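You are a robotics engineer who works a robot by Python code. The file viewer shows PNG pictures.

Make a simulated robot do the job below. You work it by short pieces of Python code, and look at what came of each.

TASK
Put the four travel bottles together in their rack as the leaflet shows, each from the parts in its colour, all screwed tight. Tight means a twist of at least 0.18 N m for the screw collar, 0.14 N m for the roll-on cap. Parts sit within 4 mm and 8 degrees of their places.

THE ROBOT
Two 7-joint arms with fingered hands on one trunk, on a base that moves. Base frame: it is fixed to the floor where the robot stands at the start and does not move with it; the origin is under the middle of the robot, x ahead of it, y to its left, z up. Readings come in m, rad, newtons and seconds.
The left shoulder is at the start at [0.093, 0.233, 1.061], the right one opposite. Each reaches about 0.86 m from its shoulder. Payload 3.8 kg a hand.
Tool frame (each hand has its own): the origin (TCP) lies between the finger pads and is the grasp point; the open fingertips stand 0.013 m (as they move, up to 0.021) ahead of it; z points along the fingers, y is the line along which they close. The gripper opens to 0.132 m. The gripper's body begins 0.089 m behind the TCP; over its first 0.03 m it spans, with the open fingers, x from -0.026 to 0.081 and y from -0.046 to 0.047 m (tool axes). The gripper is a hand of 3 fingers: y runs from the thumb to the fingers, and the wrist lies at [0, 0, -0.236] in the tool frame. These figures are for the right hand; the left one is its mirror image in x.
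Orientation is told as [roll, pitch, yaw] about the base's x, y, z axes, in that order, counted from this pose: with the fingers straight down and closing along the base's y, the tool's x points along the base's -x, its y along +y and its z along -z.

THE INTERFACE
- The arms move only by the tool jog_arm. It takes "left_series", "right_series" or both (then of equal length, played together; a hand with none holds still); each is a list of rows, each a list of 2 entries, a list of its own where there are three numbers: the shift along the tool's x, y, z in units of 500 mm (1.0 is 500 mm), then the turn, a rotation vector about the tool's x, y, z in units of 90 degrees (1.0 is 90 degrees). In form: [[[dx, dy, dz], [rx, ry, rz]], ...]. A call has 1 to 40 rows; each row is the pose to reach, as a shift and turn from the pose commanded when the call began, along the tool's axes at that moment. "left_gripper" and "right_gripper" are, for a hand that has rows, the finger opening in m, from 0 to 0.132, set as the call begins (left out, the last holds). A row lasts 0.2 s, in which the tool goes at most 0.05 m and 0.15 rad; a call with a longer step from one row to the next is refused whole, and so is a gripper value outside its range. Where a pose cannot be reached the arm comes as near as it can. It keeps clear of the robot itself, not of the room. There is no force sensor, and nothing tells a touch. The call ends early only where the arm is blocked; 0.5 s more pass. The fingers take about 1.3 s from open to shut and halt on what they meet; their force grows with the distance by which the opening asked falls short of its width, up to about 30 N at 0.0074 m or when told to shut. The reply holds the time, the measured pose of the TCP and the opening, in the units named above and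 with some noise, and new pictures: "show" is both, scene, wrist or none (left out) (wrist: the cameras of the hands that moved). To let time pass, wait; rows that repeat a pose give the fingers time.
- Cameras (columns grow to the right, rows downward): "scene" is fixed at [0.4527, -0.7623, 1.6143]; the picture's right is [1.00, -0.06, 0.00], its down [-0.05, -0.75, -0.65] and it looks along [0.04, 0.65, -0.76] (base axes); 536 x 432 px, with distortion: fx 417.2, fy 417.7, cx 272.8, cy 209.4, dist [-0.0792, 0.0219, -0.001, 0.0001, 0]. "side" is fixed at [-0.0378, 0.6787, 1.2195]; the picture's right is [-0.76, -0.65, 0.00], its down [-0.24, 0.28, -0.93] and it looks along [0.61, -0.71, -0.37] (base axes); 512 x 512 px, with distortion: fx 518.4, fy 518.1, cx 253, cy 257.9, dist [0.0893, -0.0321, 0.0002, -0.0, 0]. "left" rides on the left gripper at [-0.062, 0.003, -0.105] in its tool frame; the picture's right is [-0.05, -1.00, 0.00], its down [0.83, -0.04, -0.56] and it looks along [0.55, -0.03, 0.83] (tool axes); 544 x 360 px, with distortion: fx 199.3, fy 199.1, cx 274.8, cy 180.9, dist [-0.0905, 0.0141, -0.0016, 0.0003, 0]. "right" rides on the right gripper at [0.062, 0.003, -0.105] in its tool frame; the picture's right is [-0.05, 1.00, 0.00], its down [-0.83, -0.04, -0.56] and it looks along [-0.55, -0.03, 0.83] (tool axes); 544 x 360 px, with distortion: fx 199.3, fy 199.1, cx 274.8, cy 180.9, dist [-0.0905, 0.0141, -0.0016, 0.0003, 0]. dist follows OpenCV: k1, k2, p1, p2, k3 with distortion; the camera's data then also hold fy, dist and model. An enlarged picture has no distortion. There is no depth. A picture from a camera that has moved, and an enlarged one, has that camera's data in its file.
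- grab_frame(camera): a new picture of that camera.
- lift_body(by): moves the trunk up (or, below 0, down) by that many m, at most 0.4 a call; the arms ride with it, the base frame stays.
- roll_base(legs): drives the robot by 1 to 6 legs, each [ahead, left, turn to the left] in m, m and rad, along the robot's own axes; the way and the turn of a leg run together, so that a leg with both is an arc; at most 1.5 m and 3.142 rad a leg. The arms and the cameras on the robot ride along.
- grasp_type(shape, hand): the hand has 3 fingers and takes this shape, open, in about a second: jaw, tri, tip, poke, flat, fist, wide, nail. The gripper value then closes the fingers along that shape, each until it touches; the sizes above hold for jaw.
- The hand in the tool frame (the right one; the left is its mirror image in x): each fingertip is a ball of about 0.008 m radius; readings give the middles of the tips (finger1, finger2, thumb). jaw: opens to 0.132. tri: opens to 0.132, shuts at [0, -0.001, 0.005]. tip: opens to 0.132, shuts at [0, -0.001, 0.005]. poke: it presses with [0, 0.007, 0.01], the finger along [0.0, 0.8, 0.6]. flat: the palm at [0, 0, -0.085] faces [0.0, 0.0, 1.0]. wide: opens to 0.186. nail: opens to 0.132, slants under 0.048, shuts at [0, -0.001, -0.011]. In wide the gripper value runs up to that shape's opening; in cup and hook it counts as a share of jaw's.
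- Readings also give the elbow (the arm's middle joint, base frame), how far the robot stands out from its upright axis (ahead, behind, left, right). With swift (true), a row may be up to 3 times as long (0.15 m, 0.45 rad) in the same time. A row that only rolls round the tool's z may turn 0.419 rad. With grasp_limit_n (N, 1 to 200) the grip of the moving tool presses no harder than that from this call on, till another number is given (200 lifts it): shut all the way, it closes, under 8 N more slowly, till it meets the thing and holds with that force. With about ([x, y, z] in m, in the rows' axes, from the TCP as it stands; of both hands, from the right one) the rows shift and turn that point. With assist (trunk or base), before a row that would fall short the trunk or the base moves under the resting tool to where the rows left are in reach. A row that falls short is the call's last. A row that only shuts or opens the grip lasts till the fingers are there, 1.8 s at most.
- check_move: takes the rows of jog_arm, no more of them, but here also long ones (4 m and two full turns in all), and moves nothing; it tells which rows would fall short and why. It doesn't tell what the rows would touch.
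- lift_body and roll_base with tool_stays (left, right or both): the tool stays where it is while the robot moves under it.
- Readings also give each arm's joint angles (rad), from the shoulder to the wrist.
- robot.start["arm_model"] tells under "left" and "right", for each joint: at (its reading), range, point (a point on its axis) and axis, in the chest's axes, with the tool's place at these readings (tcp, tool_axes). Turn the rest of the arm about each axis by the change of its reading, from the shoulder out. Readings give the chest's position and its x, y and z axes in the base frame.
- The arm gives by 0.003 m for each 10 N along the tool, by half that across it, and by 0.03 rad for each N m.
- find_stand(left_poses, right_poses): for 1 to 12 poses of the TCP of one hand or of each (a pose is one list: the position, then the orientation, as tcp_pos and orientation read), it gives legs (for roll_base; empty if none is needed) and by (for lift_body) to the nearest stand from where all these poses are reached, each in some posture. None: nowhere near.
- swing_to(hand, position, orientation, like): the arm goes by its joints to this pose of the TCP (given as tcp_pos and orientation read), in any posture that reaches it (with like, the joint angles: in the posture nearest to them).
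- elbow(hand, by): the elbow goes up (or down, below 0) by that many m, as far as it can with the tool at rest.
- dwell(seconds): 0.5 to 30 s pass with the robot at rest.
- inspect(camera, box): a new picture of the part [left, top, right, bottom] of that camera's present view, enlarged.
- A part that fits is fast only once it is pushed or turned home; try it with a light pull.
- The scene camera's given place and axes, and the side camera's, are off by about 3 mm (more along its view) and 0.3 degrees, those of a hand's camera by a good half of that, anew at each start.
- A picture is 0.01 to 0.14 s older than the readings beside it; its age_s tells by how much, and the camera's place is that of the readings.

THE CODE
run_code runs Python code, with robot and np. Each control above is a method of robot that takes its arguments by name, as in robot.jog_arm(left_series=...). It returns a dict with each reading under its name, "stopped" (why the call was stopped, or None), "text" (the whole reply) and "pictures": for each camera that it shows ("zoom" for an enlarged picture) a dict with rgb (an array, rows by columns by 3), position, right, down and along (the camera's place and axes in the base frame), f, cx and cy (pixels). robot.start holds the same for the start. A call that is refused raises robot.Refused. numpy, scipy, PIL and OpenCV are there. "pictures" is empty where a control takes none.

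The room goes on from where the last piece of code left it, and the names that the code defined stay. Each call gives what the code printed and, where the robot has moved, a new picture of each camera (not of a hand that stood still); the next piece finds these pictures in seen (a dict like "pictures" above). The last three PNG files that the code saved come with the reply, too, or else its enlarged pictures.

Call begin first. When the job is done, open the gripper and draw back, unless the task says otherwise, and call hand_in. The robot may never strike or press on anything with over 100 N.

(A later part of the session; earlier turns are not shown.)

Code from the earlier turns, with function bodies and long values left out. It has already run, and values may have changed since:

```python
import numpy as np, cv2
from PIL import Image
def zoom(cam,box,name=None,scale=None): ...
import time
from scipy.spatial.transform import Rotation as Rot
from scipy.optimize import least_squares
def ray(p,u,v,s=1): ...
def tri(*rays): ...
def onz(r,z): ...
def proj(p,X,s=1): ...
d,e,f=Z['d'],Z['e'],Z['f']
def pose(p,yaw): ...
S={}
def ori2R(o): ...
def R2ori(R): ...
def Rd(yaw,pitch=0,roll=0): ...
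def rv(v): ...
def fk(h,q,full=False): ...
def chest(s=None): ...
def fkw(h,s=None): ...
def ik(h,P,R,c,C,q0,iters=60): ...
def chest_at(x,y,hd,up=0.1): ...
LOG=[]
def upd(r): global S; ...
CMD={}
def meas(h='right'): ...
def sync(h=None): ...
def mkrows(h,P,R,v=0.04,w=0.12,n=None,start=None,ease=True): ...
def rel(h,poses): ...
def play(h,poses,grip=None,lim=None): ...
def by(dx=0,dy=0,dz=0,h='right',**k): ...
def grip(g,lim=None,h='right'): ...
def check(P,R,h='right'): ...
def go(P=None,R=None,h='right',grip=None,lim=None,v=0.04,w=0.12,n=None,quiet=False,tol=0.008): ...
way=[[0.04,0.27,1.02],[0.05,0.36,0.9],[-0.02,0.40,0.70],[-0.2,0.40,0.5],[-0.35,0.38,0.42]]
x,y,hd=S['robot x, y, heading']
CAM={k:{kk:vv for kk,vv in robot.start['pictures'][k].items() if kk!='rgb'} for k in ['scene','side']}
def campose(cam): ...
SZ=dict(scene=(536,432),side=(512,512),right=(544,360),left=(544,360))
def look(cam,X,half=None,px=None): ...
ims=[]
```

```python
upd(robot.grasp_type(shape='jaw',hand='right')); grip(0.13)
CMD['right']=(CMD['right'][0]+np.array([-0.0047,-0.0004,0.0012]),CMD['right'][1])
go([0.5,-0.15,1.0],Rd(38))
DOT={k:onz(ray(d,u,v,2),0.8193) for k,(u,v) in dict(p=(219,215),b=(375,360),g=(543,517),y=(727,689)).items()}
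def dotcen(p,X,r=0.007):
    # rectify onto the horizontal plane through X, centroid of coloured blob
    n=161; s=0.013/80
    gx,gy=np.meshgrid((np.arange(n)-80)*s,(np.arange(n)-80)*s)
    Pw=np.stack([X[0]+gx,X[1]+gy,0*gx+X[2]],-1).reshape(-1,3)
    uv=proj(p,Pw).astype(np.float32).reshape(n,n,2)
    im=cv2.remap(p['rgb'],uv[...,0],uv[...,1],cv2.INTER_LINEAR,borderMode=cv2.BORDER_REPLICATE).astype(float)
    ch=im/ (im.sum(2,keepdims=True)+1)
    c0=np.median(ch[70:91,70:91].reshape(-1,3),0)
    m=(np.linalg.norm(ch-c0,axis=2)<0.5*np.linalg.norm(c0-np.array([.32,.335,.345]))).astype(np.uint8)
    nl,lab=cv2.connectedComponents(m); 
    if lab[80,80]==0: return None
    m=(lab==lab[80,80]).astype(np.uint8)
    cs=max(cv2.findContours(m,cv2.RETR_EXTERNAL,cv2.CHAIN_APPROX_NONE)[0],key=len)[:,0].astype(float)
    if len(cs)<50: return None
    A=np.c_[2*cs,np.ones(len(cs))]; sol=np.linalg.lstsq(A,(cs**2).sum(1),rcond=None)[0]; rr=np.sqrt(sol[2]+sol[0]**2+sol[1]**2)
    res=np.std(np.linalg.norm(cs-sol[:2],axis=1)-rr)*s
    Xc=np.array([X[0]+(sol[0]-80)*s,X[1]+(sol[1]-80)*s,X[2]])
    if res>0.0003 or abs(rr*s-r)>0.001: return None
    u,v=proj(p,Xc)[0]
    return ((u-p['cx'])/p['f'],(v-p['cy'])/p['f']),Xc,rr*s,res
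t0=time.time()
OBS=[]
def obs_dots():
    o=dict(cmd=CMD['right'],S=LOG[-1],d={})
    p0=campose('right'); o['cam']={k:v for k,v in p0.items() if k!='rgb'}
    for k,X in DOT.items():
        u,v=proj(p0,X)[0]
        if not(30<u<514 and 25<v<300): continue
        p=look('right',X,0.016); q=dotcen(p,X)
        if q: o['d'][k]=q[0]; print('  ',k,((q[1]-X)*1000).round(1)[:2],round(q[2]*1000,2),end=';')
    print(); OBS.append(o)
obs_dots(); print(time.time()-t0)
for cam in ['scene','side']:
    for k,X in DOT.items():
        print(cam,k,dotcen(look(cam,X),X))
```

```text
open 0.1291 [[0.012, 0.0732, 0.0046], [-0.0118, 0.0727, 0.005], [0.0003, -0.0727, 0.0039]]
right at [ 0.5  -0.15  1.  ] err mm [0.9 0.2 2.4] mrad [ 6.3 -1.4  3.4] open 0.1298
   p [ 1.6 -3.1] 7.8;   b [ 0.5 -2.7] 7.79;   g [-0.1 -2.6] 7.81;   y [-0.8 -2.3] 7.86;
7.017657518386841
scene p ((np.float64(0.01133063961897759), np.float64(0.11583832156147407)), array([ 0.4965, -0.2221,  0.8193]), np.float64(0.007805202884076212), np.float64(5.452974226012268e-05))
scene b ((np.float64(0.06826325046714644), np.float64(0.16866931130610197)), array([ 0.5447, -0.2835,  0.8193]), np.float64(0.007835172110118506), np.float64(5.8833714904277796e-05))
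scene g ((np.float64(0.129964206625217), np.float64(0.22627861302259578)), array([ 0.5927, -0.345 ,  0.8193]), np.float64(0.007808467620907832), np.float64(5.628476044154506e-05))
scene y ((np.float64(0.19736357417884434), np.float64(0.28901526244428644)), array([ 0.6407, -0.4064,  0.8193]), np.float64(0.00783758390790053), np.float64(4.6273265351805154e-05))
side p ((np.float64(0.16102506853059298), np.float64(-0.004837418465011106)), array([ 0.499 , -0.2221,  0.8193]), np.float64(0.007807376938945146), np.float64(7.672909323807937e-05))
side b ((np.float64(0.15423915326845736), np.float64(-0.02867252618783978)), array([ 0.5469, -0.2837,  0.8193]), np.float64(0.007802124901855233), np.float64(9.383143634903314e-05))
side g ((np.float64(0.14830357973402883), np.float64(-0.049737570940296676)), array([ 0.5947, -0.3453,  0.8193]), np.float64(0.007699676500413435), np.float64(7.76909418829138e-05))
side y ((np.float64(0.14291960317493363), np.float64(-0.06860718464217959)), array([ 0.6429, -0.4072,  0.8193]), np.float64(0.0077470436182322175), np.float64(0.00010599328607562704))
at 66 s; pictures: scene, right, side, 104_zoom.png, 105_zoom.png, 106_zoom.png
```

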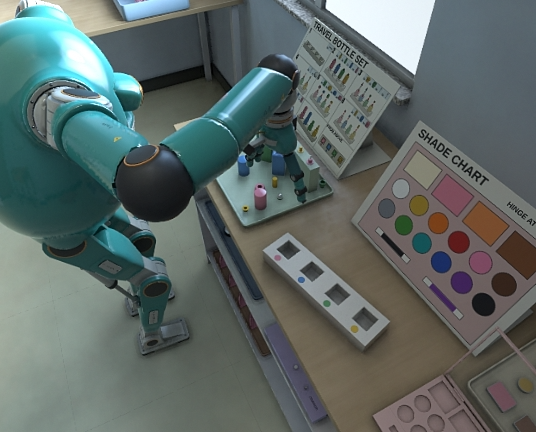

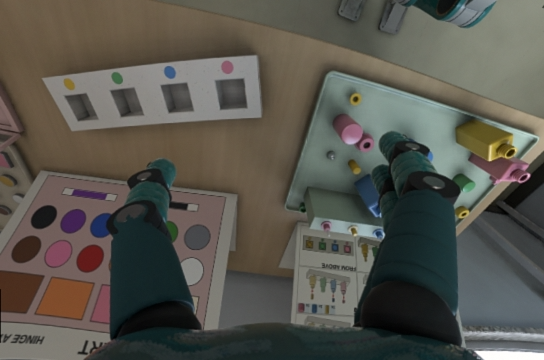

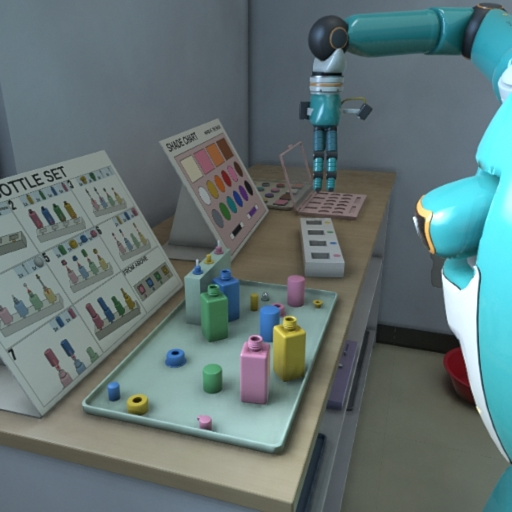

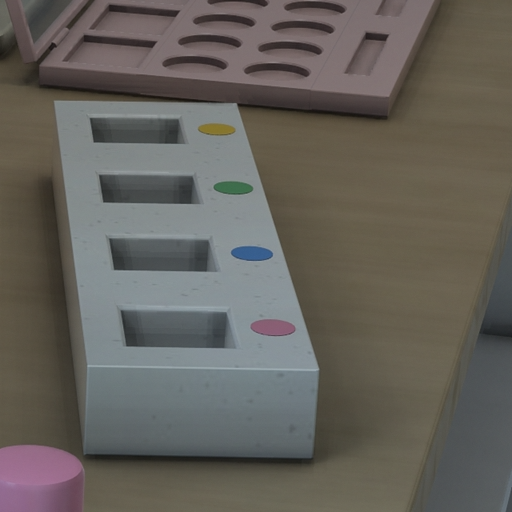

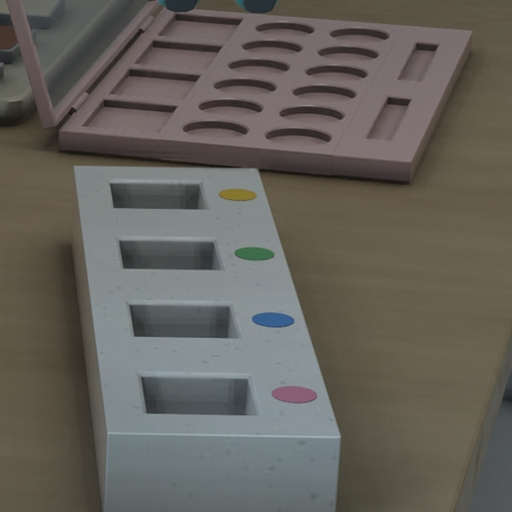

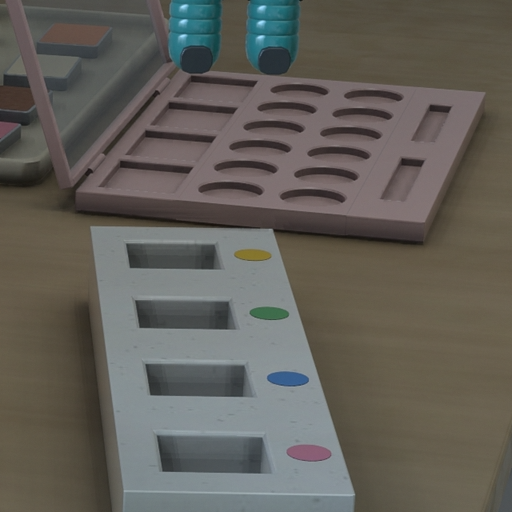

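```python
FIX={cam:{k:dotcen(look(cam,X),X,0.0078)[0] for k,X in DOT.items()} for cam in ['scene','side']}
def blank(): Image.fromarray(np.zeros((8,8,3),np.uint8)).save('a.png')
for P,yaw,pit,rol in [([0.53,-0.26,0.90],38,0,0),([0.58,-0.33,0.88],38,0,0),([0.52,-0.25,0.92],-20,0,0),([0.53,-0.27,0.90],-52,0,0),([0.55,-0.29,0.95],-100,0,0),([0.55,-0.29,0.89],-135,0,0),([0.56,-0.30,0.89],-20,0,0),([0.56,-0.30,0.92],90,0,0),([0.55,-0.28,0.89],110,0,0),([0.50,-0.30,0.93],38,-15,0),([0.56,-0.30,0.95],38,15,0),([0.55,-0.3,0.93],38,0,15),([0.53,-0.26,0.90],38,0,0)]:
    if abs(yaw-np.degrees(R2ori(CMD['right'][1])[2]))>170: go(R=Rd(0),quiet=True)
    go(P,Rd(yaw,pit,rol)); upd(robot.dwell(seconds=0.5)); obs_dots()
blank()
```

```text
right at [ 0.53 -0.26  0.9 ] err mm [1.5 0.7 1.6] mrad [ 6.6 -2.9  2.6] open 0.1298
   p [ 2.8 -4.7] 7.76;   b [ 1.6 -3.9] 7.73;   g [ 0.9 -3.3] 7.77;   y [ 0.  -2.5] 7.83;
right at [ 0.58 -0.33  0.88] err mm [2.2 1.3 0.3] mrad [ 7.8 -2.1  3. ] open 0.1298
   g [ 0.7 -5.9] 7.6;   y [-0.8 -4.6] 7.7;
right at [ 0.52 -0.25  0.92] err mm [0.1 1.1 0.5] mrad [ 1.4 -6.3 -6.2] open 0.1298
   p [ 0.9 -4. ] 7.75;   b [-0.4 -3. ] 7.74;   g [-1.2 -2.4] 7.75;   y [-2.2 -1.5] 7.81;
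right at [ 0.53 -0.27  0.9 ] err mm [ 1.1 -1.5  1.1] mrad [ 1.5 -2.5  4.9] open 0.1298
   p [ 1.4 -3.8] 7.76;   b [ 0.1 -3. ] 7.74;   g [-0.7 -2.5] 7.76;   y [-1.8 -1.7] 7.82;
right at [ 0.55 -0.29  0.95] err mm [ 1.1 -0.7  1.1] mrad [ 2.5 -0.2  0.2] open 0.1298
   p [ 2.4 -3.3] 7.8;   b [ 1.4 -2.9] 7.75;   g [ 0.9 -2.6] 7.78;   y [ 0.2 -2.1] 7.83;
right at [ 0.55 -0.29  0.89] err mm [2.1 0.4 1.7] mrad [ 1.5 -5.3 -0.6] open 0.1298
   p [ 3.1 -3.8] 7.8;   b [ 1.9 -2.9] 7.73;   g [ 1.2 -2.3] 7.75;
right at [ 0.56 -0.3   0.89] err mm [ 1.4 -0.2  1. ] mrad [ 0.7 -1.   2.5] open 0.1298
   b [ 1. -3.] 7.68;   g [ 0.1 -2.1] 7.72;   y [-1.1 -1. ] 7.77;
right at [ 0.56 -0.3   0.92] err mm [ 1.4 -1.2 -0.1] mrad [ 7.1 -5.8  2.2] open 0.1298
   p [ 4.4 -4.6] 7.8;   b [ 3.1 -3.8] 7.73;   g [ 2.3 -3.3] 7.72;
right at [ 0.55 -0.28  0.89] err mm [1.4 0.4 0.8] mrad [ 0.1 -4.4  1.4] open 0.1298
   p [ 5.4 -4.3] 7.77;   b [ 4.1 -3.3] 7.72;   g [ 3.2 -2.6] 7.7;
right at [ 0.5  -0.3   0.93] err mm [ 0.7 -1.4 -0.7] mrad [ 1.9 -3.4  1.6] open 0.1298
   p [ 2.1 -4.4] 7.84;   b [ 1.  -3.9] 7.79;   g [ 0.2 -3.6] 7.78;   y [-0.7 -2.9] 7.84;
right at [ 0.56 -0.3   0.95] err mm [0.5 0.1 0.4] mrad [ 1.  -4.9  1. ] open 0.1298
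   p [ 2.1 -4.1] 7.83;   b [ 1.3 -3.6] 7.76;   g [ 1.  -3.4] 7.78;   y [ 0.5 -2.8] 7.83;
right at [ 0.55 -0.3   0.93] err mm [ 1.1 -0.1  0.7] mrad [ 5.2 -4.7  2.1] open 0.1298
   p [ 2.5 -4.9] 7.79;   b [ 1.4 -4.1] 7.74;   g [ 0.7 -3.6] 7.73;   y [-0.2 -2.8] 7.79;
right at [ 0.53 -0.26  0.9 ] err mm [ 1.6 -1.  -0.1] mrad [ 4.  -6.6  2. ] open 0.1298
   p [ 1.8 -3.2] 7.8;   b [ 0.8 -2.6] 7.74;   g [ 0.1 -2.1] 7.79;   y [-0.8 -1.3] 7.83;
at 101 s; pictures: scene, right, side, a.png
```

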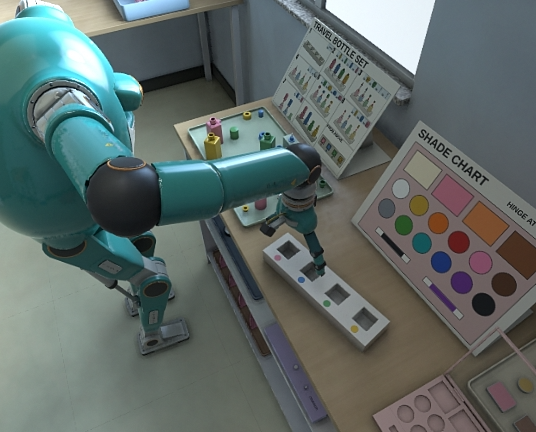

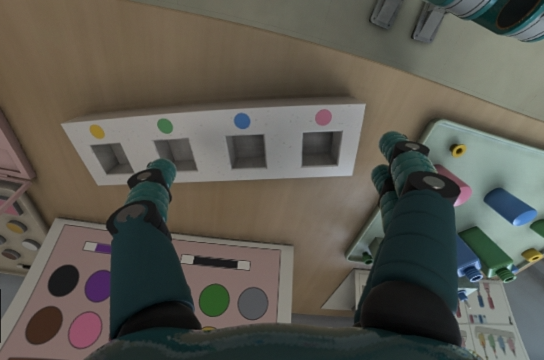

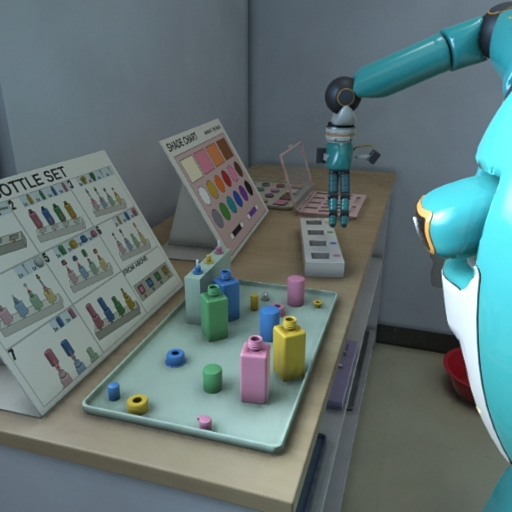

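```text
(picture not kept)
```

```python
HE0=(np.array([0.062,0.003,-0.105]),None)
# nominal mount from picture data vs readings
o=OBS[0]; Rr=ori2R(o['S']['right_orientation']); Pr=np.array(o['S']['right_tcp_pos'])
tt=[];RR=[]
for o in OBS:
    Rr=ori2R(o['S']['right_orientation']); Pr=np.array(o['S']['right_tcp_pos']); cam=o['cam']
    tt.append(Rr.T@(cam['position']-Pr)); RR.append(Rr.T@np.c_[cam['right'],cam['down'],cam['along']])
print(np.mean(tt,0),np.std(tt,0)); HEt=np.mean(tt,0); HER=Rot.from_matrix(np.array(RR)).mean().as_matrix(); print(HER,np.std(RR,0).max())
def src(o,m):
    if m=='cmd': return o['cmd']
    if m=='read': return np.array(o['S']['right_tcp_pos']),ori2R(o['S']['right_orientation'])
    if m=='fk': return fkw('right',o['S'])
    if m=='mix': return np.array(o['S']['right_tcp_pos']),fkw('right',o['S'])[1]
K=list(DOT)
def resid(x,m,fs=False):
    t=HEt+x[:3]; Rc=HER@rv(x[3:6]); D={k:DOT[k]+x[6+3*i:9+3*i] for i,k in enumerate(K)}; out=[]
    for o in OBS:
        P,R=src(o,m)
        if m=='cmd': R=rv(x[18:21])@R; P=P+np.cross(x[18:21],P-np.array([.55,-.3,.9]))
        c=P+R@t; C=R@Rc
        for k,(a,b) in o['d'].items():
            v=C.T@(D[k]-c); w=np.array([a/(1+x[21]*fs),b/(1+x[21]*fs),1]); w/=np.linalg.norm(w); out+=list((v-w*(v@w))*1000)
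    out+=list(x[:3]*1000/2*0.3)+list(x[3:6]/0.003*0.3)+list(x[18:22]*30)+[(D[k][2]-D['p'][2])*3000 for k in K]
    return np.array(out)
for m in ['cmd','read','fk','mix']:
  for fs in [False,True]:
    s=least_squares(resid,np.zeros(22),args=(m,fs),x_scale=0.001); n=sum(len(o['d']) for o in OBS)
    print(m,fs,'rms',np.sqrt((s.fun[:3*n]**2).sum()/n/2).round(3),'t',(s.x[:3]*1000).round(1),'r',(s.x[3:6]*1000).round(1),'D',(s.x[6:18]*1000).round(1),(s.x[18:]*1000).round(1))
for o in OBS: print(((src(o,'read')[0]-o['cmd'][0])*1000).round(1),((src(o,'fk')[0]-o['cmd'][0])*1000).round(1),(Rot.from_matrix(src(o,'read')[1]@o['cmd'][1].T).as_rotvec()*1000).round(1),(Rot.from_matrix(src(o,'fk')[1]@o['cmd'][1].T).as_rotvec()*1000).round(1),o['S']['chest position'])
```

```text
[ 0.0618  0.0034 -0.1053] [0.0009 0.0009 0.0009]
[[-0.0524 -0.8306 -0.5543]
 [ 0.9986 -0.0434 -0.0293]
 [ 0.0003 -0.5551  0.8318]] 0.0017904927010040058
cmd False rms 0.513 t [-1.3 -0.7  0.6] r [ 3.9  4.  -0.9] D [ 1.7 -4.5 -3.   0.9 -4.1 -3.   0.5 -4.1 -3.   0.2 -3.9 -3. ] [-3.2 -2.3 -0.7  0. ]
cmd True rms 0.509 t [-1.8 -0.8  1.4] r [ 3.6  4.3 -1.2] D [ 1.6 -4.6 -2.9  0.9 -4.1 -2.9  0.5 -4.  -2.9  0.2 -3.8 -2.9] [-3.  -2.2 -0.7 -4.9]
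read False rms 0.518 t [-0.3  0.5  1.7] r [ 1.9 -2.5  3.6] D [ 2.7 -3.6 -5.1  2.1 -4.  -5.1  1.8 -4.7 -5.1  1.2 -5.  -5.1] [0. 0. 0. 0.]
read True rms 0.518 t [-0.4  0.5  1.9] r [ 1.8 -2.5  3.6] D [ 2.7 -3.6 -5.1  2.1 -4.  -5.1  1.8 -4.6 -5.1  1.3 -4.9 -5. ] [ 0.   0.   0.  -1.3]
fk False rms 0.43 t [-0.4  0.1  1.5] r [ 0.5  1.4 -1.2] D [ 3.1 -3.5 -4.   2.7 -3.5 -4.   2.7 -3.7 -4.   2.4 -3.8 -4. ] [0. 0. 0. 0.]
fk True rms 0.391 t [ 1.4  0.5 -1.4] r [ 1.2  0.2 -0.2] D [ 3.2 -3.3 -4.4  2.7 -3.5 -4.3  2.7 -3.9 -4.4  2.3 -3.9 -4.4] [ 0.   0.   0.  16.5]
mix False rms 0.506 t [-0.2  0.2  1.5] r [ 1.3 -0.8  2.2] D [ 2.6 -3.6 -4.9  2.1 -4.  -4.9  2.  -4.5 -4.9  1.6 -4.8 -4.9] [0. 0. 0. 0.]
mix True rms 0.501 t [0.5 0.4 0.3] r [ 1.6 -1.3  2.6] D [ 2.6 -3.5 -5.1  2.1 -4.  -5.1  2.  -4.6 -5.1  1.5 -4.8 -5.1] [0.  0.  0.  6.9]
[0.9 0.2 2.4] [ 1.1 -0.6  1.7] [ 6.9 -2.2  4.8] [ 6.3 -1.4  3.4] [0.0166, 0.0554, 1.1549]
[1.4 1.1 1.9] [1.8 1.  1. ] [ 5.4 -2.1  0.8] [ 6.2 -2.7  1.8] [0.0166, 0.0554, 1.1549]
[1.9 0.3 0.3] [2.3 0.9 1.6] [ 3.1 -3.9  2.8] [ 6.5 -3.1  2.2] [0.0166, 0.0554, 1.1549]
[0.1 0.9 0.6] [ 1.4 -0.   0.9] [ 2.7 -4.2 -1.9] [ 1.4 -6.4 -3.2] [0.0166, 0.0554, 1.1549]
[ 1.2 -1.5  1. ] [ 1.7 -0.4  1.3] [-0.3 -2.8  5.6] [ 0.8 -3.1  7.3] [0.0166, 0.0554, 1.1549]
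[ 0.9 -1.   0.8] [1.2 0.1 1.1] [ 2.  -0.3  1.3] [ 3.  -1.1  2.2] [0.0166, 0.0554, 1.1549]
[2.1 0.4 1.9] [2.9 0.7 1.5] [ 0.  -7.1  0.2] [ 1.9 -6.1 -0.3] [0.0166, 0.0554, 1.1549]
[ 1.4 -0.2  0.8] [ 1.3 -0.2  1.2] [ 0.6 -1.3  0.1] [ 0.7 -1.   0.5] [0.0166, 0.0554, 1.1549]
[ 1.4 -1.3 -0.2] [ 2.  -0.2  1.1] [ 7.  -5.  -0.8] [ 7.1 -5.8  0.2] [0.0166, 0.0554, 1.1549]
[1.6 0.4 1. ] [2.6 0.6 1.8] [-0.5 -4.4  1.1] [ 2.  -4.2 -1. ] [0.0166, 0.0554, 1.1549]
[ 0.8 -1.4 -0.8] [ 0.4 -1.  -0.3] [ 1.2 -3.1  3.5] [-0.1 -1.   1.8] [0.0167, 0.0554, 1.1548]
[0.4 0.3 0.2] [ 0.8 -0.6  1.2] [ 3.  -3.8 -0.2] [-0.5 -3.1  0.7] [0.0167, 0.0554, 1.1548]
[ 1.1 -0.3  0.8] [ 1.6 -0.5  0.3] [ 3.7 -6.  -1.2] [ 2.8 -4.   0.9] [0.0167, 0.0554, 1.1548]
[ 1.6 -1.1 -0.2] [ 2.6 -0.   1.2] [ 4.3 -5.5  2.8] [ 5.9 -5.6  2.1] [0.0167, 0.0554, 1.1548]
at 101 s; pictures: none, as the robot has not moved
```

```python
import copy
AM0=copy.deepcopy(robot.start['arm_model']); AM=copy.deepcopy(AM0)
def setAM(y):
    AM['right']['point']=np.array(AM0['right']['point'])+y[:21].reshape(7,3)
    AM['right']['tcp']=np.array(AM0['right']['tcp'])+y[21:24]
    AM['right']['at']=np.array(AM0['right']['at'])+y[24:31]
def uniq(L):
    out=[];last=None
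    for s in L:
        if last is None or np.linalg.norm(np.array(s['right_tcp_pos'])-last)>0.004: out.append(s); last=np.array(s['right_tcp_pos'])
    return out
def resid2(x,L):
    setAM(x[22:]); r=list(resid(x[:22],'fk',False)/0.3)
    for s in L:
        P,R=fkw('right',s); r+=list((P-np.array(s['right_tcp_pos']))/0.0007)+list(cv2.Rodrigues(R@ori2R(s['right_orientation']).T)[0].ravel()/0.002)
    return np.r_[r,x[22:46]/0.0012,x[46:53]/0.0007]
L=uniq(LOG); print(len(L))
s=least_squares(resid2,np.zeros(53),args=(L,),x_scale=0.001); setAM(s.x[22:]); XCAL=s.x.copy()
n=sum(len(o['d']) for o in OBS); print('rms',np.sqrt((s.fun[:3*n]**2).sum()/n/2)*0.3,(s.x*1000).round(1))
Ht=HEt+s.x[:3]; HR=HER@rv(s.x[3:6]); DOTW={k:DOT[k]+s.x[6+3*i:9+3*i] for i,k in enumerate(K)}; print(DOTW)
print(np.array([fkw('right',q)[0]-np.array(q['right_tcp_pos']) for q in L]).std(0))
for cam in ['scene','side']:
    c=CAM[cam]
    for k in K:
        a_,b_=FIX[cam][k]; w=c['along']+a_*c['right']+b_*c['down']; w/=np.linalg.norm(w); v=DOTW[k]-c['position']; print(cam,k,((v-w*(v@w))*1000).round(1))
blank()
```

```text
22
rms 0.2813818270143817 [-0.6 -0.2  1.4  1.1  2.7 -2.9  2.6 -3.8 -4.1  2.2 -3.7 -4.1  2.3 -3.7 -4.1  2.2 -3.6 -4.1 -0.  -0.  -0.  -0.   0.3 -0.2 -0.7 -0.2  0.1 -0.2 -0.
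  0.4  0.5  0.1 -0.4 -0.3  3.   0.4  1.6 -0.1 -0.2  0.2 -0.3 -0.8 -0.2 -0.7 -0.6  0.3  0.1 -0.3  0.3  0.4 -0.2 -0.3  0.5]
{'p': array([ 0.499 , -0.226 ,  0.8152]), 'b': array([ 0.5469, -0.2874,  0.8152]), 'g': array([ 0.5948, -0.3487,  0.8152]), 'y': array([ 0.6426, -0.4101,  0.8152])}
[0.0006 0.001  0.0006]
scene p [ 2.4 -4.6 -3. ]
scene b [ 2.1 -4.8 -2.6]
scene g [ 1.8 -4.7 -2.2]
scene y [ 1.3 -4.8 -1.8]
side p [-2.1 -0.1 -2.6]
side b [-2.  -0.1 -2.7]
side g [-1.9 -0.1 -2.9]
side y [-2.  -0.1 -3.2]
at 101 s; pictures: a.png
```

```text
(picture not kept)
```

```python
from scipy.ndimage import map_coordinates
COR={'scene':(np.array([1.9,-4.7,-2.4])*1e-3,np.zeros(3)),'side':(np.array([-2.0,-0.1,-2.8])*1e-3,np.zeros(3))}
RAW=dict(scene=CAM['scene'],side=CAM['side'],right={k:v for k,v in robot.start['pictures']['right'].items() if k!='rgb'})
def hand(): return fkw('right')
def setpose(p,cam,hp=None):
    p=dict(p); p['cam']=cam
    if cam=='right':
        P,R=hp or hand(); p['position']=P+R@Ht; C=R@HR; p['hand']=(P,R); p['S']=LOG[-1]
    elif cam in COR:
        c=RAW[cam]; p['position']=c['position']+COR[cam][0]; C=rv(COR[cam][1])@np.c_[c['right'],c['down'],c['along']]
    else: return p
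    p['right'],p['down'],p['along']=C.T; return p
def campose(cam): return setpose(RAW[cam],cam) if cam in RAW else robot.grab_frame(camera=cam)['pictures'][cam]
_look=look
def look(cam,X,half=None,px=None):
    p=campose(cam); u,v=proj(p,np.array(X,float))[0]; W,H=SZ[cam]
    if half: px=2*half*p['f']/np.linalg.norm(np.array(X)-p['position'])
    px=min(H,max(px or 0,H/6)); w=px*W/H; h=px
    l=np.clip(u-w/2,0,W-w); t=np.clip(v-h/2,0,H-h)
    return setpose(robot.inspect(camera=cam,box=[int(round(l)),int(round(t)),int(round(l+w)),int(round(t+h))])['pictures']['zoom'],cam)
# ---- contour models: each returns points and tangents
def frame(ax):
    ax=np.array(ax,float);ax/=np.linalg.norm(ax); e1=np.cross([0,1.,0],ax);e1/=np.linalg.norm(e1); return e1,np.cross(ax,e1),ax
def rev(X,feats,cp,ax=(0,0,1)):
    e1,e2,e3=frame(ax); v=cp-X; a0=np.arctan2(v@e2,v@e1); dist=np.hypot(v@e1,v@e2); P=[];T=[]
    for f in feats:
        if f[0] in 'cfb':
            t=a0+dict(c=np.linspace(0,2*np.pi,48,endpoint=False),f=np.linspace(-1.3,1.3,22),b=np.pi+np.linspace(-1.3,1.3,22))[f[0]]
            P.append(X+f[1]*e3+f[2]*(np.outer(np.cos(t),e1)+np.outer(np.sin(t),e2))); T.append(-np.outer(np.sin(t),e1)+np.outer(np.cos(t),e2))
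        elif f[0]=='s':
            zz=np.linspace(f[1],f[2],12)
            for sg in(-1,1):
                t=a0+sg*np.arccos(min(1,f[3]/dist)); P.append(X+np.outer(zz,e3)+f[3]*(np.cos(t)*e1+np.sin(t)*e2)); T.append(np.tile(e3,(12,1)))
    return np.vstack(P),np.vstack(T)
def gradim(p,sig):
    key='g%.1f'%sig
    if key not in p:
        im=cv2.GaussianBlur(np.sqrt(p['rgb'].astype(np.float32)+4)*12,(0,0),sig); p[key]=(cv2.Sobel(im,-1,1,0)/8,cv2.Sobel(im,-1,0,1)/8)
    return p[key]
def gsample(p,uv,nr,sig):
    gx,gy=gradim(p,sig); u=uv[...,0].astype(np.float32).reshape(uv.shape[0],-1); v=uv[...,1].astype(np.float32).reshape(uv.shape[0],-1)
    a=cv2.remap(gx,u,v,cv2.INTER_LINEAR); b=cv2.remap(gy,u,v,cv2.INTER_LINEAR)
    return np.linalg.norm(a*nr[:,0,None,None]+b*nr[:,1,None,None],axis=2)
def pn(p,P,T):
    uv=proj(p,P); t=proj(p,P+T*1e-4)-uv; t/=np.linalg.norm(t,axis=1,keepdims=True)+1e-12; return uv,np.c_[-t[:,1],t[:,0]]
def ppm(p,X): return p['f']/((X-p['position'])@p['along'])*1e-3
def efit(pics,model,x0,sd,rng=(1.5,0.8,0.5,0.35),coarse=0,verbose=True):
    x=np.array(x0,float); x0=x.copy(); sd=np.array(sd,float)
    if coarse:
        g=np.arange(-coarse,coarse+.01,0.4)*1e-3; D=np.array([(a,b,0) for a in g for b in g]); sc=np.zeros(len(D))
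        for p in pics:
            P,T=model(x,p); uv,nr=pn(p,P,T); k=ppm(p,P.mean(0)); UV=np.stack([proj(p,P+dd) for dd in D],1)
            s_=np.sqrt(gsample(p,UV,nr,round(max(1,k*0.25),1))).mean(0); sc+=s_/s_.mean()
        x[:2]+=D[sc.argmax(),:2]
    for L in rng:
        tg=[]
        for p in pics:
            P,T=model(x,p); uv,nr=pn(p,P,T); k=ppm(p,P.mean(0)); Lp=max(L*k,2.0); s_=np.linspace(-Lp,Lp,41)
            g=gsample(p,uv[:,None,:]+s_[None,:,None]*nr[:,None,:],nr,1.0)
            pk=np.zeros_like(g,bool); pk[:,1:-1]=(g[:,1:-1]>=g[:,2:])&(g[:,1:-1]>g[:,:-2])
            gg=np.sqrt(g)*pk*np.exp(-0.5*(s_/Lp)**2); i=gg.argmax(1); gm=g[np.arange(len(g)),i]*pk[np.arange(len(g)),i]
            w=np.clip((gm-0.6)/2.5,0,1); tg.append((uv+s_[i][:,None]*nr,nr,w,k))
        def res(x):
            o=[]
            for p,(q,nr,w,k) in zip(pics,tg): o.append(((proj(p,model(x,p)[0])-q)*nr).sum(1)*w/np.hypot(0.7,0.06*k))
            return np.r_[np.concatenate(o),(x-x0)/sd]
        s=least_squares(res,x,loss='cauchy',f_scale=1.0,x_scale=sd); x=s.x
    q=[]
    for p,(t,nr,w,k) in zip(pics,tg):
        e=np.abs(((proj(p,model(x,p)[0])-t)*nr).sum(1)); q.append(round(float(np.mean((e<max(1.0,0.2*k))&(w>0.2))),2))
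    if verbose: print('fit',(x*1000).round(2),'inl',q)
    return x
def tile(p,X,half,size=340,pts=None,gain=1.25):
    u,v=proj(p,np.array(X,float))[0]; k=size/(2*half*1000*ppm(p,np.array(X,float)))
    M=np.array([[k,0,size/2-k*u],[0,k,size/2-k*v]]); im=cv2.warpAffine(p['rgb'],M,(size,size),flags=cv2.INTER_CUBIC)
    im=np.clip(im.astype(float)*gain,0,255).astype(np.uint8)
    if pts is not None:
        for P,col in (pts if isinstance(pts,list) else [(pts,(255,0,0))]):
            for a,b in proj(p,P)@M[:,:2].T+M[:,2]: cv2.circle(im,(int(a*16),int(b*16)),13,col,-1,cv2.LINE_AA,4)
    return im
def sheet(ims,name='a.png',cols=3):
    ims=list(ims); cols=min(cols,len(ims))
    while len(ims)%cols: ims.append(ims[0]*0)
    Image.fromarray(np.vstack([np.hstack(ims[i:i+cols]) for i in range(0,len(ims),cols)])).save(name)
def fixcmd(dP,dr): CMD['right']=(CMD['right'][0]+dP,rv(dr)@CMD['right'][1])
E=[(fkw('right',o['S'])[0]-o['cmd'][0],Rot.from_matrix(fkw('right',o['S'])[1]@o['cmd'][1].T).as_rotvec()) for o in OBS]
print(np.mean(E,0),np.std(E,0)); fixcmd(*np.mean(E,0))
def meas(h='right'): return fkw(h) if h=='right' else (np.array(S[h+'_tcp_pos']),fkw(h)[1])
off=np.array([0.0012,-0.0034,-0.004])
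PART={k:np.array(v)+off for k,v in dict(Bb=[0.523,0.0946,0.8777],Bg=[0.4945,0.1523,0.8777],By=[0.338,0.16,0.8777],Bp=[0.3407,0.2309,0.8775],pumpb=[0.5591,0.1249,0.8983],pumpp=[0.5986,0.0332,0.8983],pip=[0.5785,0.0793,0.8883],bulb=[0.5074,0.038,0.8174],overp=[0.4659,-0.0316,0.8385],overb=[0.4244,0.0967,0.8386],wiper=[0.426,-0.0461,0.7979],ball=[0.5185,-0.0071,0.7962],colp=[0.466,0.0232,0.8036],headb=[0.4824,0.3546,0.8085],coly=[0.4381,0.3505,0.8039],capg=[0.3976,0.2543,0.8187],colb=[0.4856,0.245,0.8046],headp=[0.3462,0.3197,0.803],hous=[0.6358,0.0255,0.807]).items()}
VB={k:[] for k in ['Bb','Bg','By','Bp']}
for k in VB:
    for cam in ['scene','side']: VB[k].append(look(cam,PART[k]-[0,0,0.04],0.06))
go([0.5,-0.15,1.0],Rd(22))
for P,yaw,ks in [([0.49,0.11,0.95],22,['Bb','Bg']),([0.5,0.13,0.95],-70,['Bb','Bg']),([0.36,0.17,0.95],-70,['By','Bp']),([0.35,0.19,0.95],22,['By','Bp'])]:
    go(P,Rd(yaw))
    for k in ks: VB[k].append(look('right',PART[k]-[0,0,0.025],0.045))
sheet([tile(p,PART[k]-[0,0,0.02],0.04,256) for k in VB for p in VB[k]],cols=4)
```

```text
[[ 0.0011 -0.0001  0.0008]
 [ 0.0031 -0.0036  0.0012]] [[0.0007 0.0005 0.0004]
 [0.0026 0.0019 0.0023]]
right at [ 0.5  -0.15  1.  ] err mm [ 0.1 -0.7  0.8] mrad [-2.8 -4.5 -0. ] open 0.1298
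right at [0.49 0.11 0.95] err mm [ 0.2  1.4 -1.4] mrad [-2.7 -5.9  3.9] open 0.1298
right at [0.5  0.13 0.95] err mm [ 0.3 -0.7 -2.6] mrad [-5.6  1.7  0.6] open 0.1298
right at [0.36 0.17 0.95] err mm [ 1.  -0.1 -3.1] mrad [-5.  -0.7  0.8] open 0.1298
right at [0.35 0.19 0.95] err mm [ 0.8 -1.  -2.5] mrad [-2.  -3.7  0. ] open 0.1298
at 113 s; pictures: scene, right, side, a.png
```

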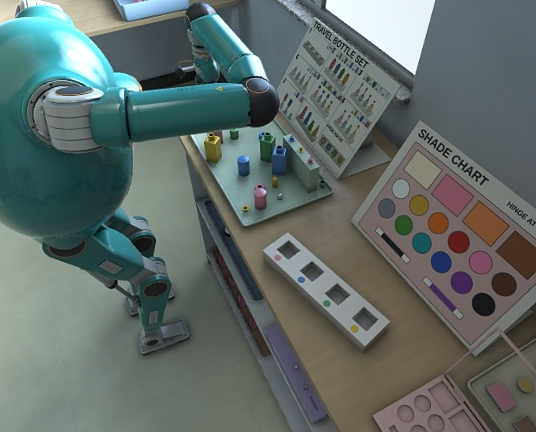

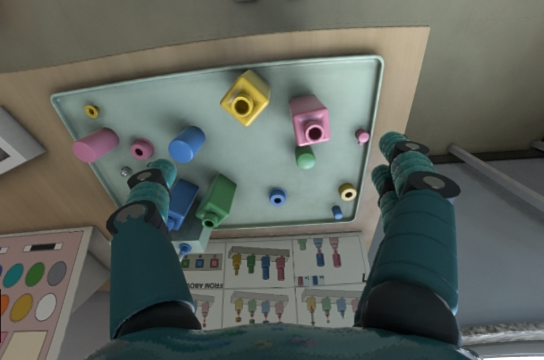

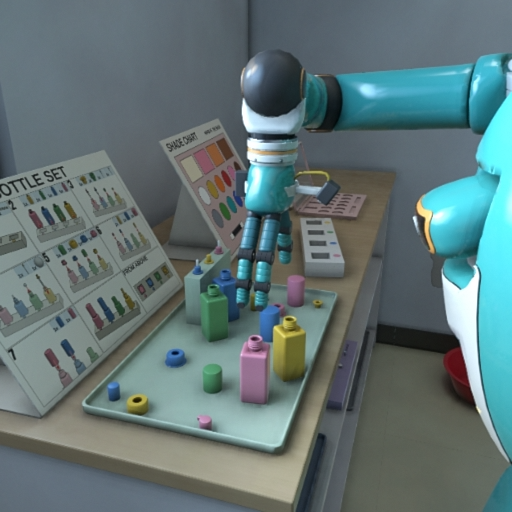

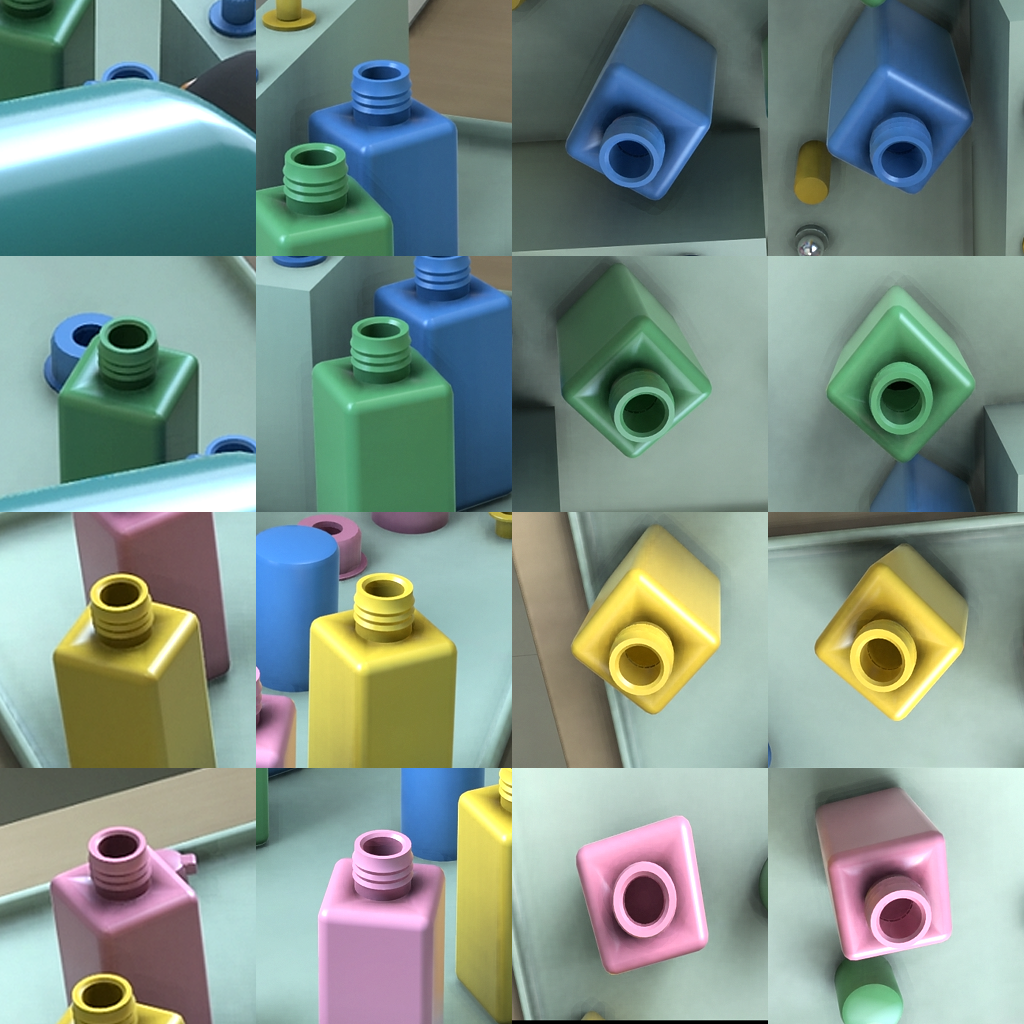

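```python
def boxsil(C,Rb,hw,rc,cp,n=12,keep=None):
    # rounded box centre C, axes Rb (cols), half sizes hw; silhouette lines (always 24 candidates filtered by 'keep')
    P=[];T=[];kp=[];h=np.array(hw)-rc;idx=0
    for a in range(3):
        b,c_=(a+1)%3,(a+2)%3
        for sb in(-1,1):
            for sc_ in(-1,1):
                o=C+Rb[:,b]*sb*h[b]+Rb[:,c_]*sc_*h[c_]; v=cp-o; vb,vc=v@Rb[:,b],v@Rb[:,c_]; an=np.arctan2(vc,vb); dd=np.arccos(rc/np.hypot(vb,vc))
                for sg in(-1,1):
                    nb,nc=np.cos(an+sg*dd),np.sin(an+sg*dd)
                    ok=(nb*sb>0 and nc*sc_>0) if keep is None else idx in keep
                    if ok:
                        kp.append(idx); P.append(o+rc*(nb*Rb[:,b]+nc*Rb[:,c_])+np.outer(np.linspace(-.92,.92,n)*h[a],Rb[:,a])); T.append(np.tile(Rb[:,a],(n,1)))
                    idx+=1
    return np.vstack(P),np.vstack(T),kp
def neckm(x,p): return rev(x[:3],[('c',0,x[3]),('b',-0.001,x[4]),('c',0,x[5])],p['position'])
NK={}
for k in VB:
    x=efit(VB[k][2:],neckm,np.r_[PART[k],0.0088,0.0062,0.0072],[.003,.003,.003,.0005,.0005,.0005],coarse=3); NK[k]=x
    for p in VB[k][:2]: efit([p],neckm,x,[.003,.003,1e-5,1e-5,1e-5,1e-5],coarse=2)
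sheet([tile(p,NK[k][:3],0.015,256,neckm(NK[k],p)[0]) for k in ['Bg','By'] for p in VB[k]],cols=4)
```

```text
fit [525.08  91.35 874.06   8.63   5.99   6.43] inl [0.38, 0.69]
fit [524.57  90.72 874.06   8.63   5.99   6.43] inl [0.56]
fit [523.21  93.3  874.06   8.64   5.99   6.43] inl [0.77]
fit [497.34 148.14 873.66   8.66   6.03   7.05] inl [0.85, 0.9]
fit [495.68 148.6  873.66   8.66   6.03   7.05] inl [0.72]
fit [495.19 150.42 873.66   8.81   6.03   7.05] inl [0.92]
fit [341.12 156.43 874.42   8.6    6.02   7.03] inl [0.97, 0.35]
fit [338.64 154.59 874.42   8.6    6.02   7.03] inl [0.88]
fit [339.56 159.06 874.42   8.6    6.02   7.03] inl [0.46]
fit [343.47 226.98 871.18   9.09   5.75   6.94] inl [0.7, 0.69]
fit [341.45 229.91 871.18   9.09   5.75   6.94] inl [0.51]
fit [343.52 226.39 871.18   8.86   5.75   7.14] inl [0.92]
at 113 s; pictures: a.png
```

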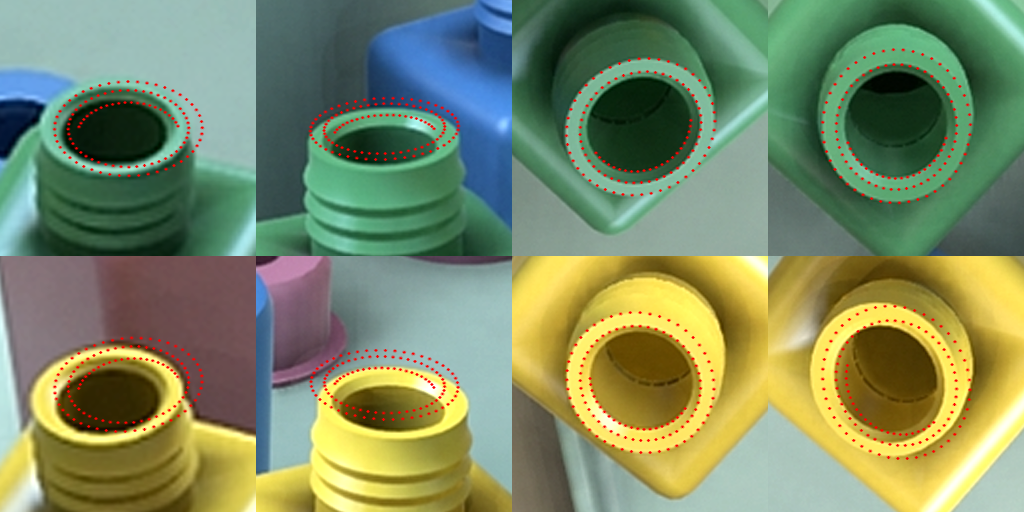

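```python
NECK=[('c',0,0.00875),('b',-0.001,0.0061),('c',0,0.0071)]
def revm(feats): return lambda x,p: rev(x[:3],feats,p['position'])
def viewfit(p,feats,X,coarse=3,sdz=1e-5,verbose=False):
    return efit([p],revm(feats),X,[.004,.004,sdz],coarse=coarse,verbose=verbose)
PTS={}  # name -> list of (cam, S, a, b)
def addobs(name,p,X):
    v=X-p['position']; PTS.setdefault(name,[]).append((p['cam'],p.get('S'),(v@p['right'])/(v@p['along']),(v@p['down'])/(v@p['along'])))
for o in OBS:
    for k,(a_,b_) in o['d'].items(): PTS.setdefault('dot'+k,[]).append(('right',o['S'],a_,b_))
for cam in FIX:
    for k,(a_,b_) in FIX[cam].items(): PTS['dot'+k].append((cam,None,a_,b_))
ims=[]
for k in VB:
    X0=np.r_[NK[k][:2],0.872]
    for i,p in enumerate(VB[k]):
        if k=='Bb' and i==0: ims.append(np.zeros((200,200,3),np.uint8)); continue
        X=viewfit(p,NECK,X0,4,verbose=True); addobs(k,p,X); ims.append(tile(p,X,0.013,200,rev(X,NECK,p['position'])[0],gain=1))
sheet(ims,cols=4)
```

```text
fit [526.64  89.64 872.  ] inl [0.84]
fit [526.71  90.78 872.  ] inl [0.83]
fit [525.55  90.19 872.  ] inl [0.83]
fit [495.79 150.63 872.  ] inl [0.72]
fit [497.76 147.88 872.  ] inl [0.92]
fit [498.05 148.6  872.  ] inl [0.85]
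fit [497.36 147.83 872.  ] inl [0.92]
fit [338.28 157.6  872.  ] inl [0.88]
fit [340.37 155.68 872.  ] inl [0.94]
fit [341.1  155.43 872.  ] inl [0.98]
fit [341.94 154.84 872.  ] inl [0.93]
fit [340.31 229.68 872.  ] inl [0.82]
fit [342.59 227.5  872.  ] inl [0.97]
fit [343.34 226.75 872.  ] inl [0.81]
fit [343.09 226.26 872.  ] inl [0.85]
at 113 s; pictures: a.png
```

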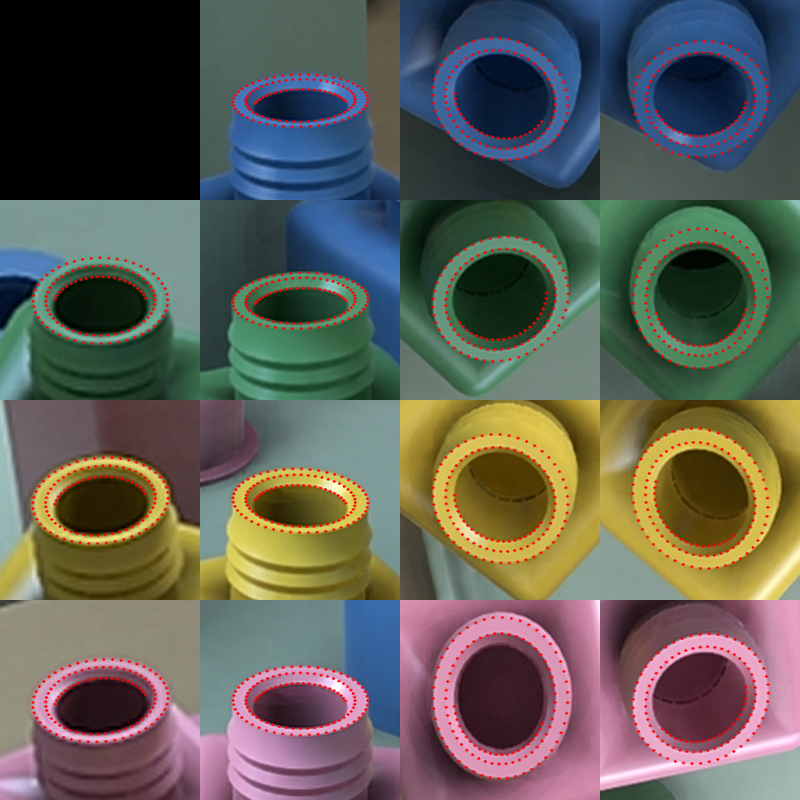

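```python
XW={'dot'+k:v for k,v in DOTW.items()}; XW.update({k:np.r_[NK[k][:2],0.872] for k in NK})
def bundle(same=(('dotp','dotb','dotg','doty'),('Bb','Bg','By','Bp'))):
    global Ht,HR
    names=list(PTS); L=uniq(LOG); 
    if len(L)>120: L=L[:22]+L[22::max(1,len(L)//100)]
    def res(x,show=False):
        setAM(x[18:49]); t=HEt+x[:3]; Rc=HER@rv(x[3:6]); r=[]; cache={}
        cams={cam:(RAW[cam]['position']+x[6+6*i:9+6*i],rv(x[9+6*i:12+6*i])@np.c_[RAW[cam]['right'],RAW[cam]['down'],RAW[cam]['along']]) for i,cam in enumerate(['scene','side'])}
        W={n:XW[n]+x[49+3*i:52+3*i] for i,n in enumerate(names)}
        for n in names:
            row=[]
            for cam,s,a_,b_ in PTS[n]:
                if cam=='right':
                    if id(s) not in cache: P,R=fkw('right',s); cache[id(s)]=(P+R@t,R@Rc)
                    c,C=cache[id(s)]; sg=0.0004
                else: c,C=cams[cam]; sg=0.00015
                v=C.T@(W[n]-c); w=np.array([a_,b_,1]); w/=np.linalg.norm(w); e=v-w*(v@w); r+=list(e/sg); row.append(cam[:2]+'%.1f'%(np.linalg.norm(e)*1000))
            if show: print(n,(W[n]*1000).round(1),' '.join(row))
        for g in same: r+=[(W[n][2]-W[g[0]][2])/0.0001 for n in g[1:]]
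        for s in L:
            P,R=fkw('right',s); r+=list((P-np.array(s['right_tcp_pos']))/0.0007)+list(cv2.Rodrigues(R@ori2R(s['right_orientation']).T)[0].ravel()/0.002)
        return np.r_[r,x[:3]/0.0015,x[3:6]/0.003,x[6:9]/0.004,x[9:12]/0.005,x[12:15]/0.004,x[15:18]/0.005,x[18:42]/0.0012,x[42:49]/0.0007]
    s=least_squares(res,np.zeros(49+3*len(names)),x_scale=0.001,loss='soft_l1',f_scale=2); x=s.x; res(x,True)
    Ht=HEt+x[:3]; HR=HER@rv(x[3:6]); COR['scene']=(x[6:9],x[9:12]); COR['side']=(x[12:15],x[15:18])
    for i,n in enumerate(names): XW[n]=XW[n]+x[49+3*i:52+3*i]
    print((x[:18]*1000).round(1))
bundle()
def repose(p): 
    q=setpose(p,p['cam'],fkw('right',p['S']) if p['cam']=='right' else None); q['S']=p.get('S'); return q
for k in VB: VB[k]=[repose(p) for p in VB[k]]
def Rz(a): return rv([0,0,a])
def bodym(x,p,x0=None):
    # x: cx,cy,yaw,halfwidth,rc,ztop,zbot
    f=lambda x,keep: boxsil(np.array([x[0],x[1],(x[5]+x[6])/2]),Rz(x[2]),[x[3],x[3],(x[5]-x[6])/2],x[4],p['position'],keep=keep)
    if 'keep' not in p: p['keep']=f(x,None)[2]
    return f(x,p['keep'])[:2]
BY={}; ims=[]
for k,y0 in dict(Bb=-8,Bg=-27,By=-22,Bp=28).items():
    best=[]
    for y in np.radians(np.arange(-45,45,2.)):
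        sc_=0
        for p in VB[k][1:]:
            p.pop('keep',None); P,T=bodym(np.r_[XW[k][:2],y,0.018,0.003,0.857,0.783],p); uv,nr=pn(p,P,T); sc_+=np.sqrt(gsample(p,uv[:,None],nr,3.0)).mean()
        best.append((sc_,y))
    y=max(best)[1]
    for p in VB[k]: p.pop('keep',None)
    x=efit(VB[k][1:],bodym,np.r_[XW[k][:2],y,0.018,0.003,0.857,0.783],[.001,.001,.05,.001,.001,.002,.001]); BY[k]=x; print(k,np.degrees(x[2]))
    ims+=[tile(p,XW[k]-[0,0,0.03],0.04,256,bodym(x,p)[0],gain=1) for p in VB[k][1:3]]
sheet(ims,cols=4)
```

```text
dotp [ 499.1 -225.8  815.3] ri0.1 ri0.3 ri0.9 ri0.2 ri0.2 ri0.3 ri0.2 ri0.5 ri0.5 ri0.3 ri0.2 ri0.1 sc0.0 si0.0
dotb [ 547.  -287.3  815.4] ri0.0 ri0.4 ri0.9 ri0.3 ri0.2 ri0.3 ri0.3 ri0.2 ri0.5 ri0.5 ri0.4 ri0.2 ri0.1 sc0.1 si0.0
dotg [ 594.8 -348.7  815.3] ri0.1 ri0.5 ri0.5 ri0.9 ri0.5 ri0.1 ri0.4 ri0.5 ri0.3 ri0.5 ri0.5 ri0.4 ri0.2 ri0.2 sc0.0 si0.1
doty [ 642.7 -410.3  815.3] ri0.2 ri0.6 ri0.3 ri0.9 ri0.7 ri0.2 ri0.5 ri0.6 ri0.4 ri0.2 ri0.4 sc0.0 si0.0
Bb [525.8  90.6 872.9] si0.1 ri0.6 ri0.5
Bg [497.5 148.3 872.8] sc0.1 si0.1 ri0.5 ri0.3
By [340.8 155.3 872.9] sc0.1 si0.0 ri0.4 ri0.7
Bp [343.  227.  872.8] sc0.0 si0.1 ri0.1 ri0.6
[-0.4 -0.   1.2 -0.   2.  -2.6 -0.5 -2.5 -3.8 -1.  -1.5 -3.4 -0.5 -0.4 -0.5 -0.   3.7  0.1]
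fit [ 525.04   91.16 -237.14   17.81    4.28  858.69  783.04] inl [0.5, 0.86, 0.6]
Bb -13.587050429742433
fit [ 497.18  148.14 -426.05   17.45    2.09  857.06  783.69] inl [0.69, 0.47, 0.88]
Bg -24.410610842166786
fit [ 340.52  155.57 -424.27   17.74    3.45  857.78  783.05] inl [0.76, 0.86, 0.5]
By -24.309034045115954
fit [343.09 227.03 553.67  18.01   3.74 856.02 781.51] inl [0.75, 0.85, 0.76]
Bp 31.722842234606546
at 113 s; pictures: a.png
```

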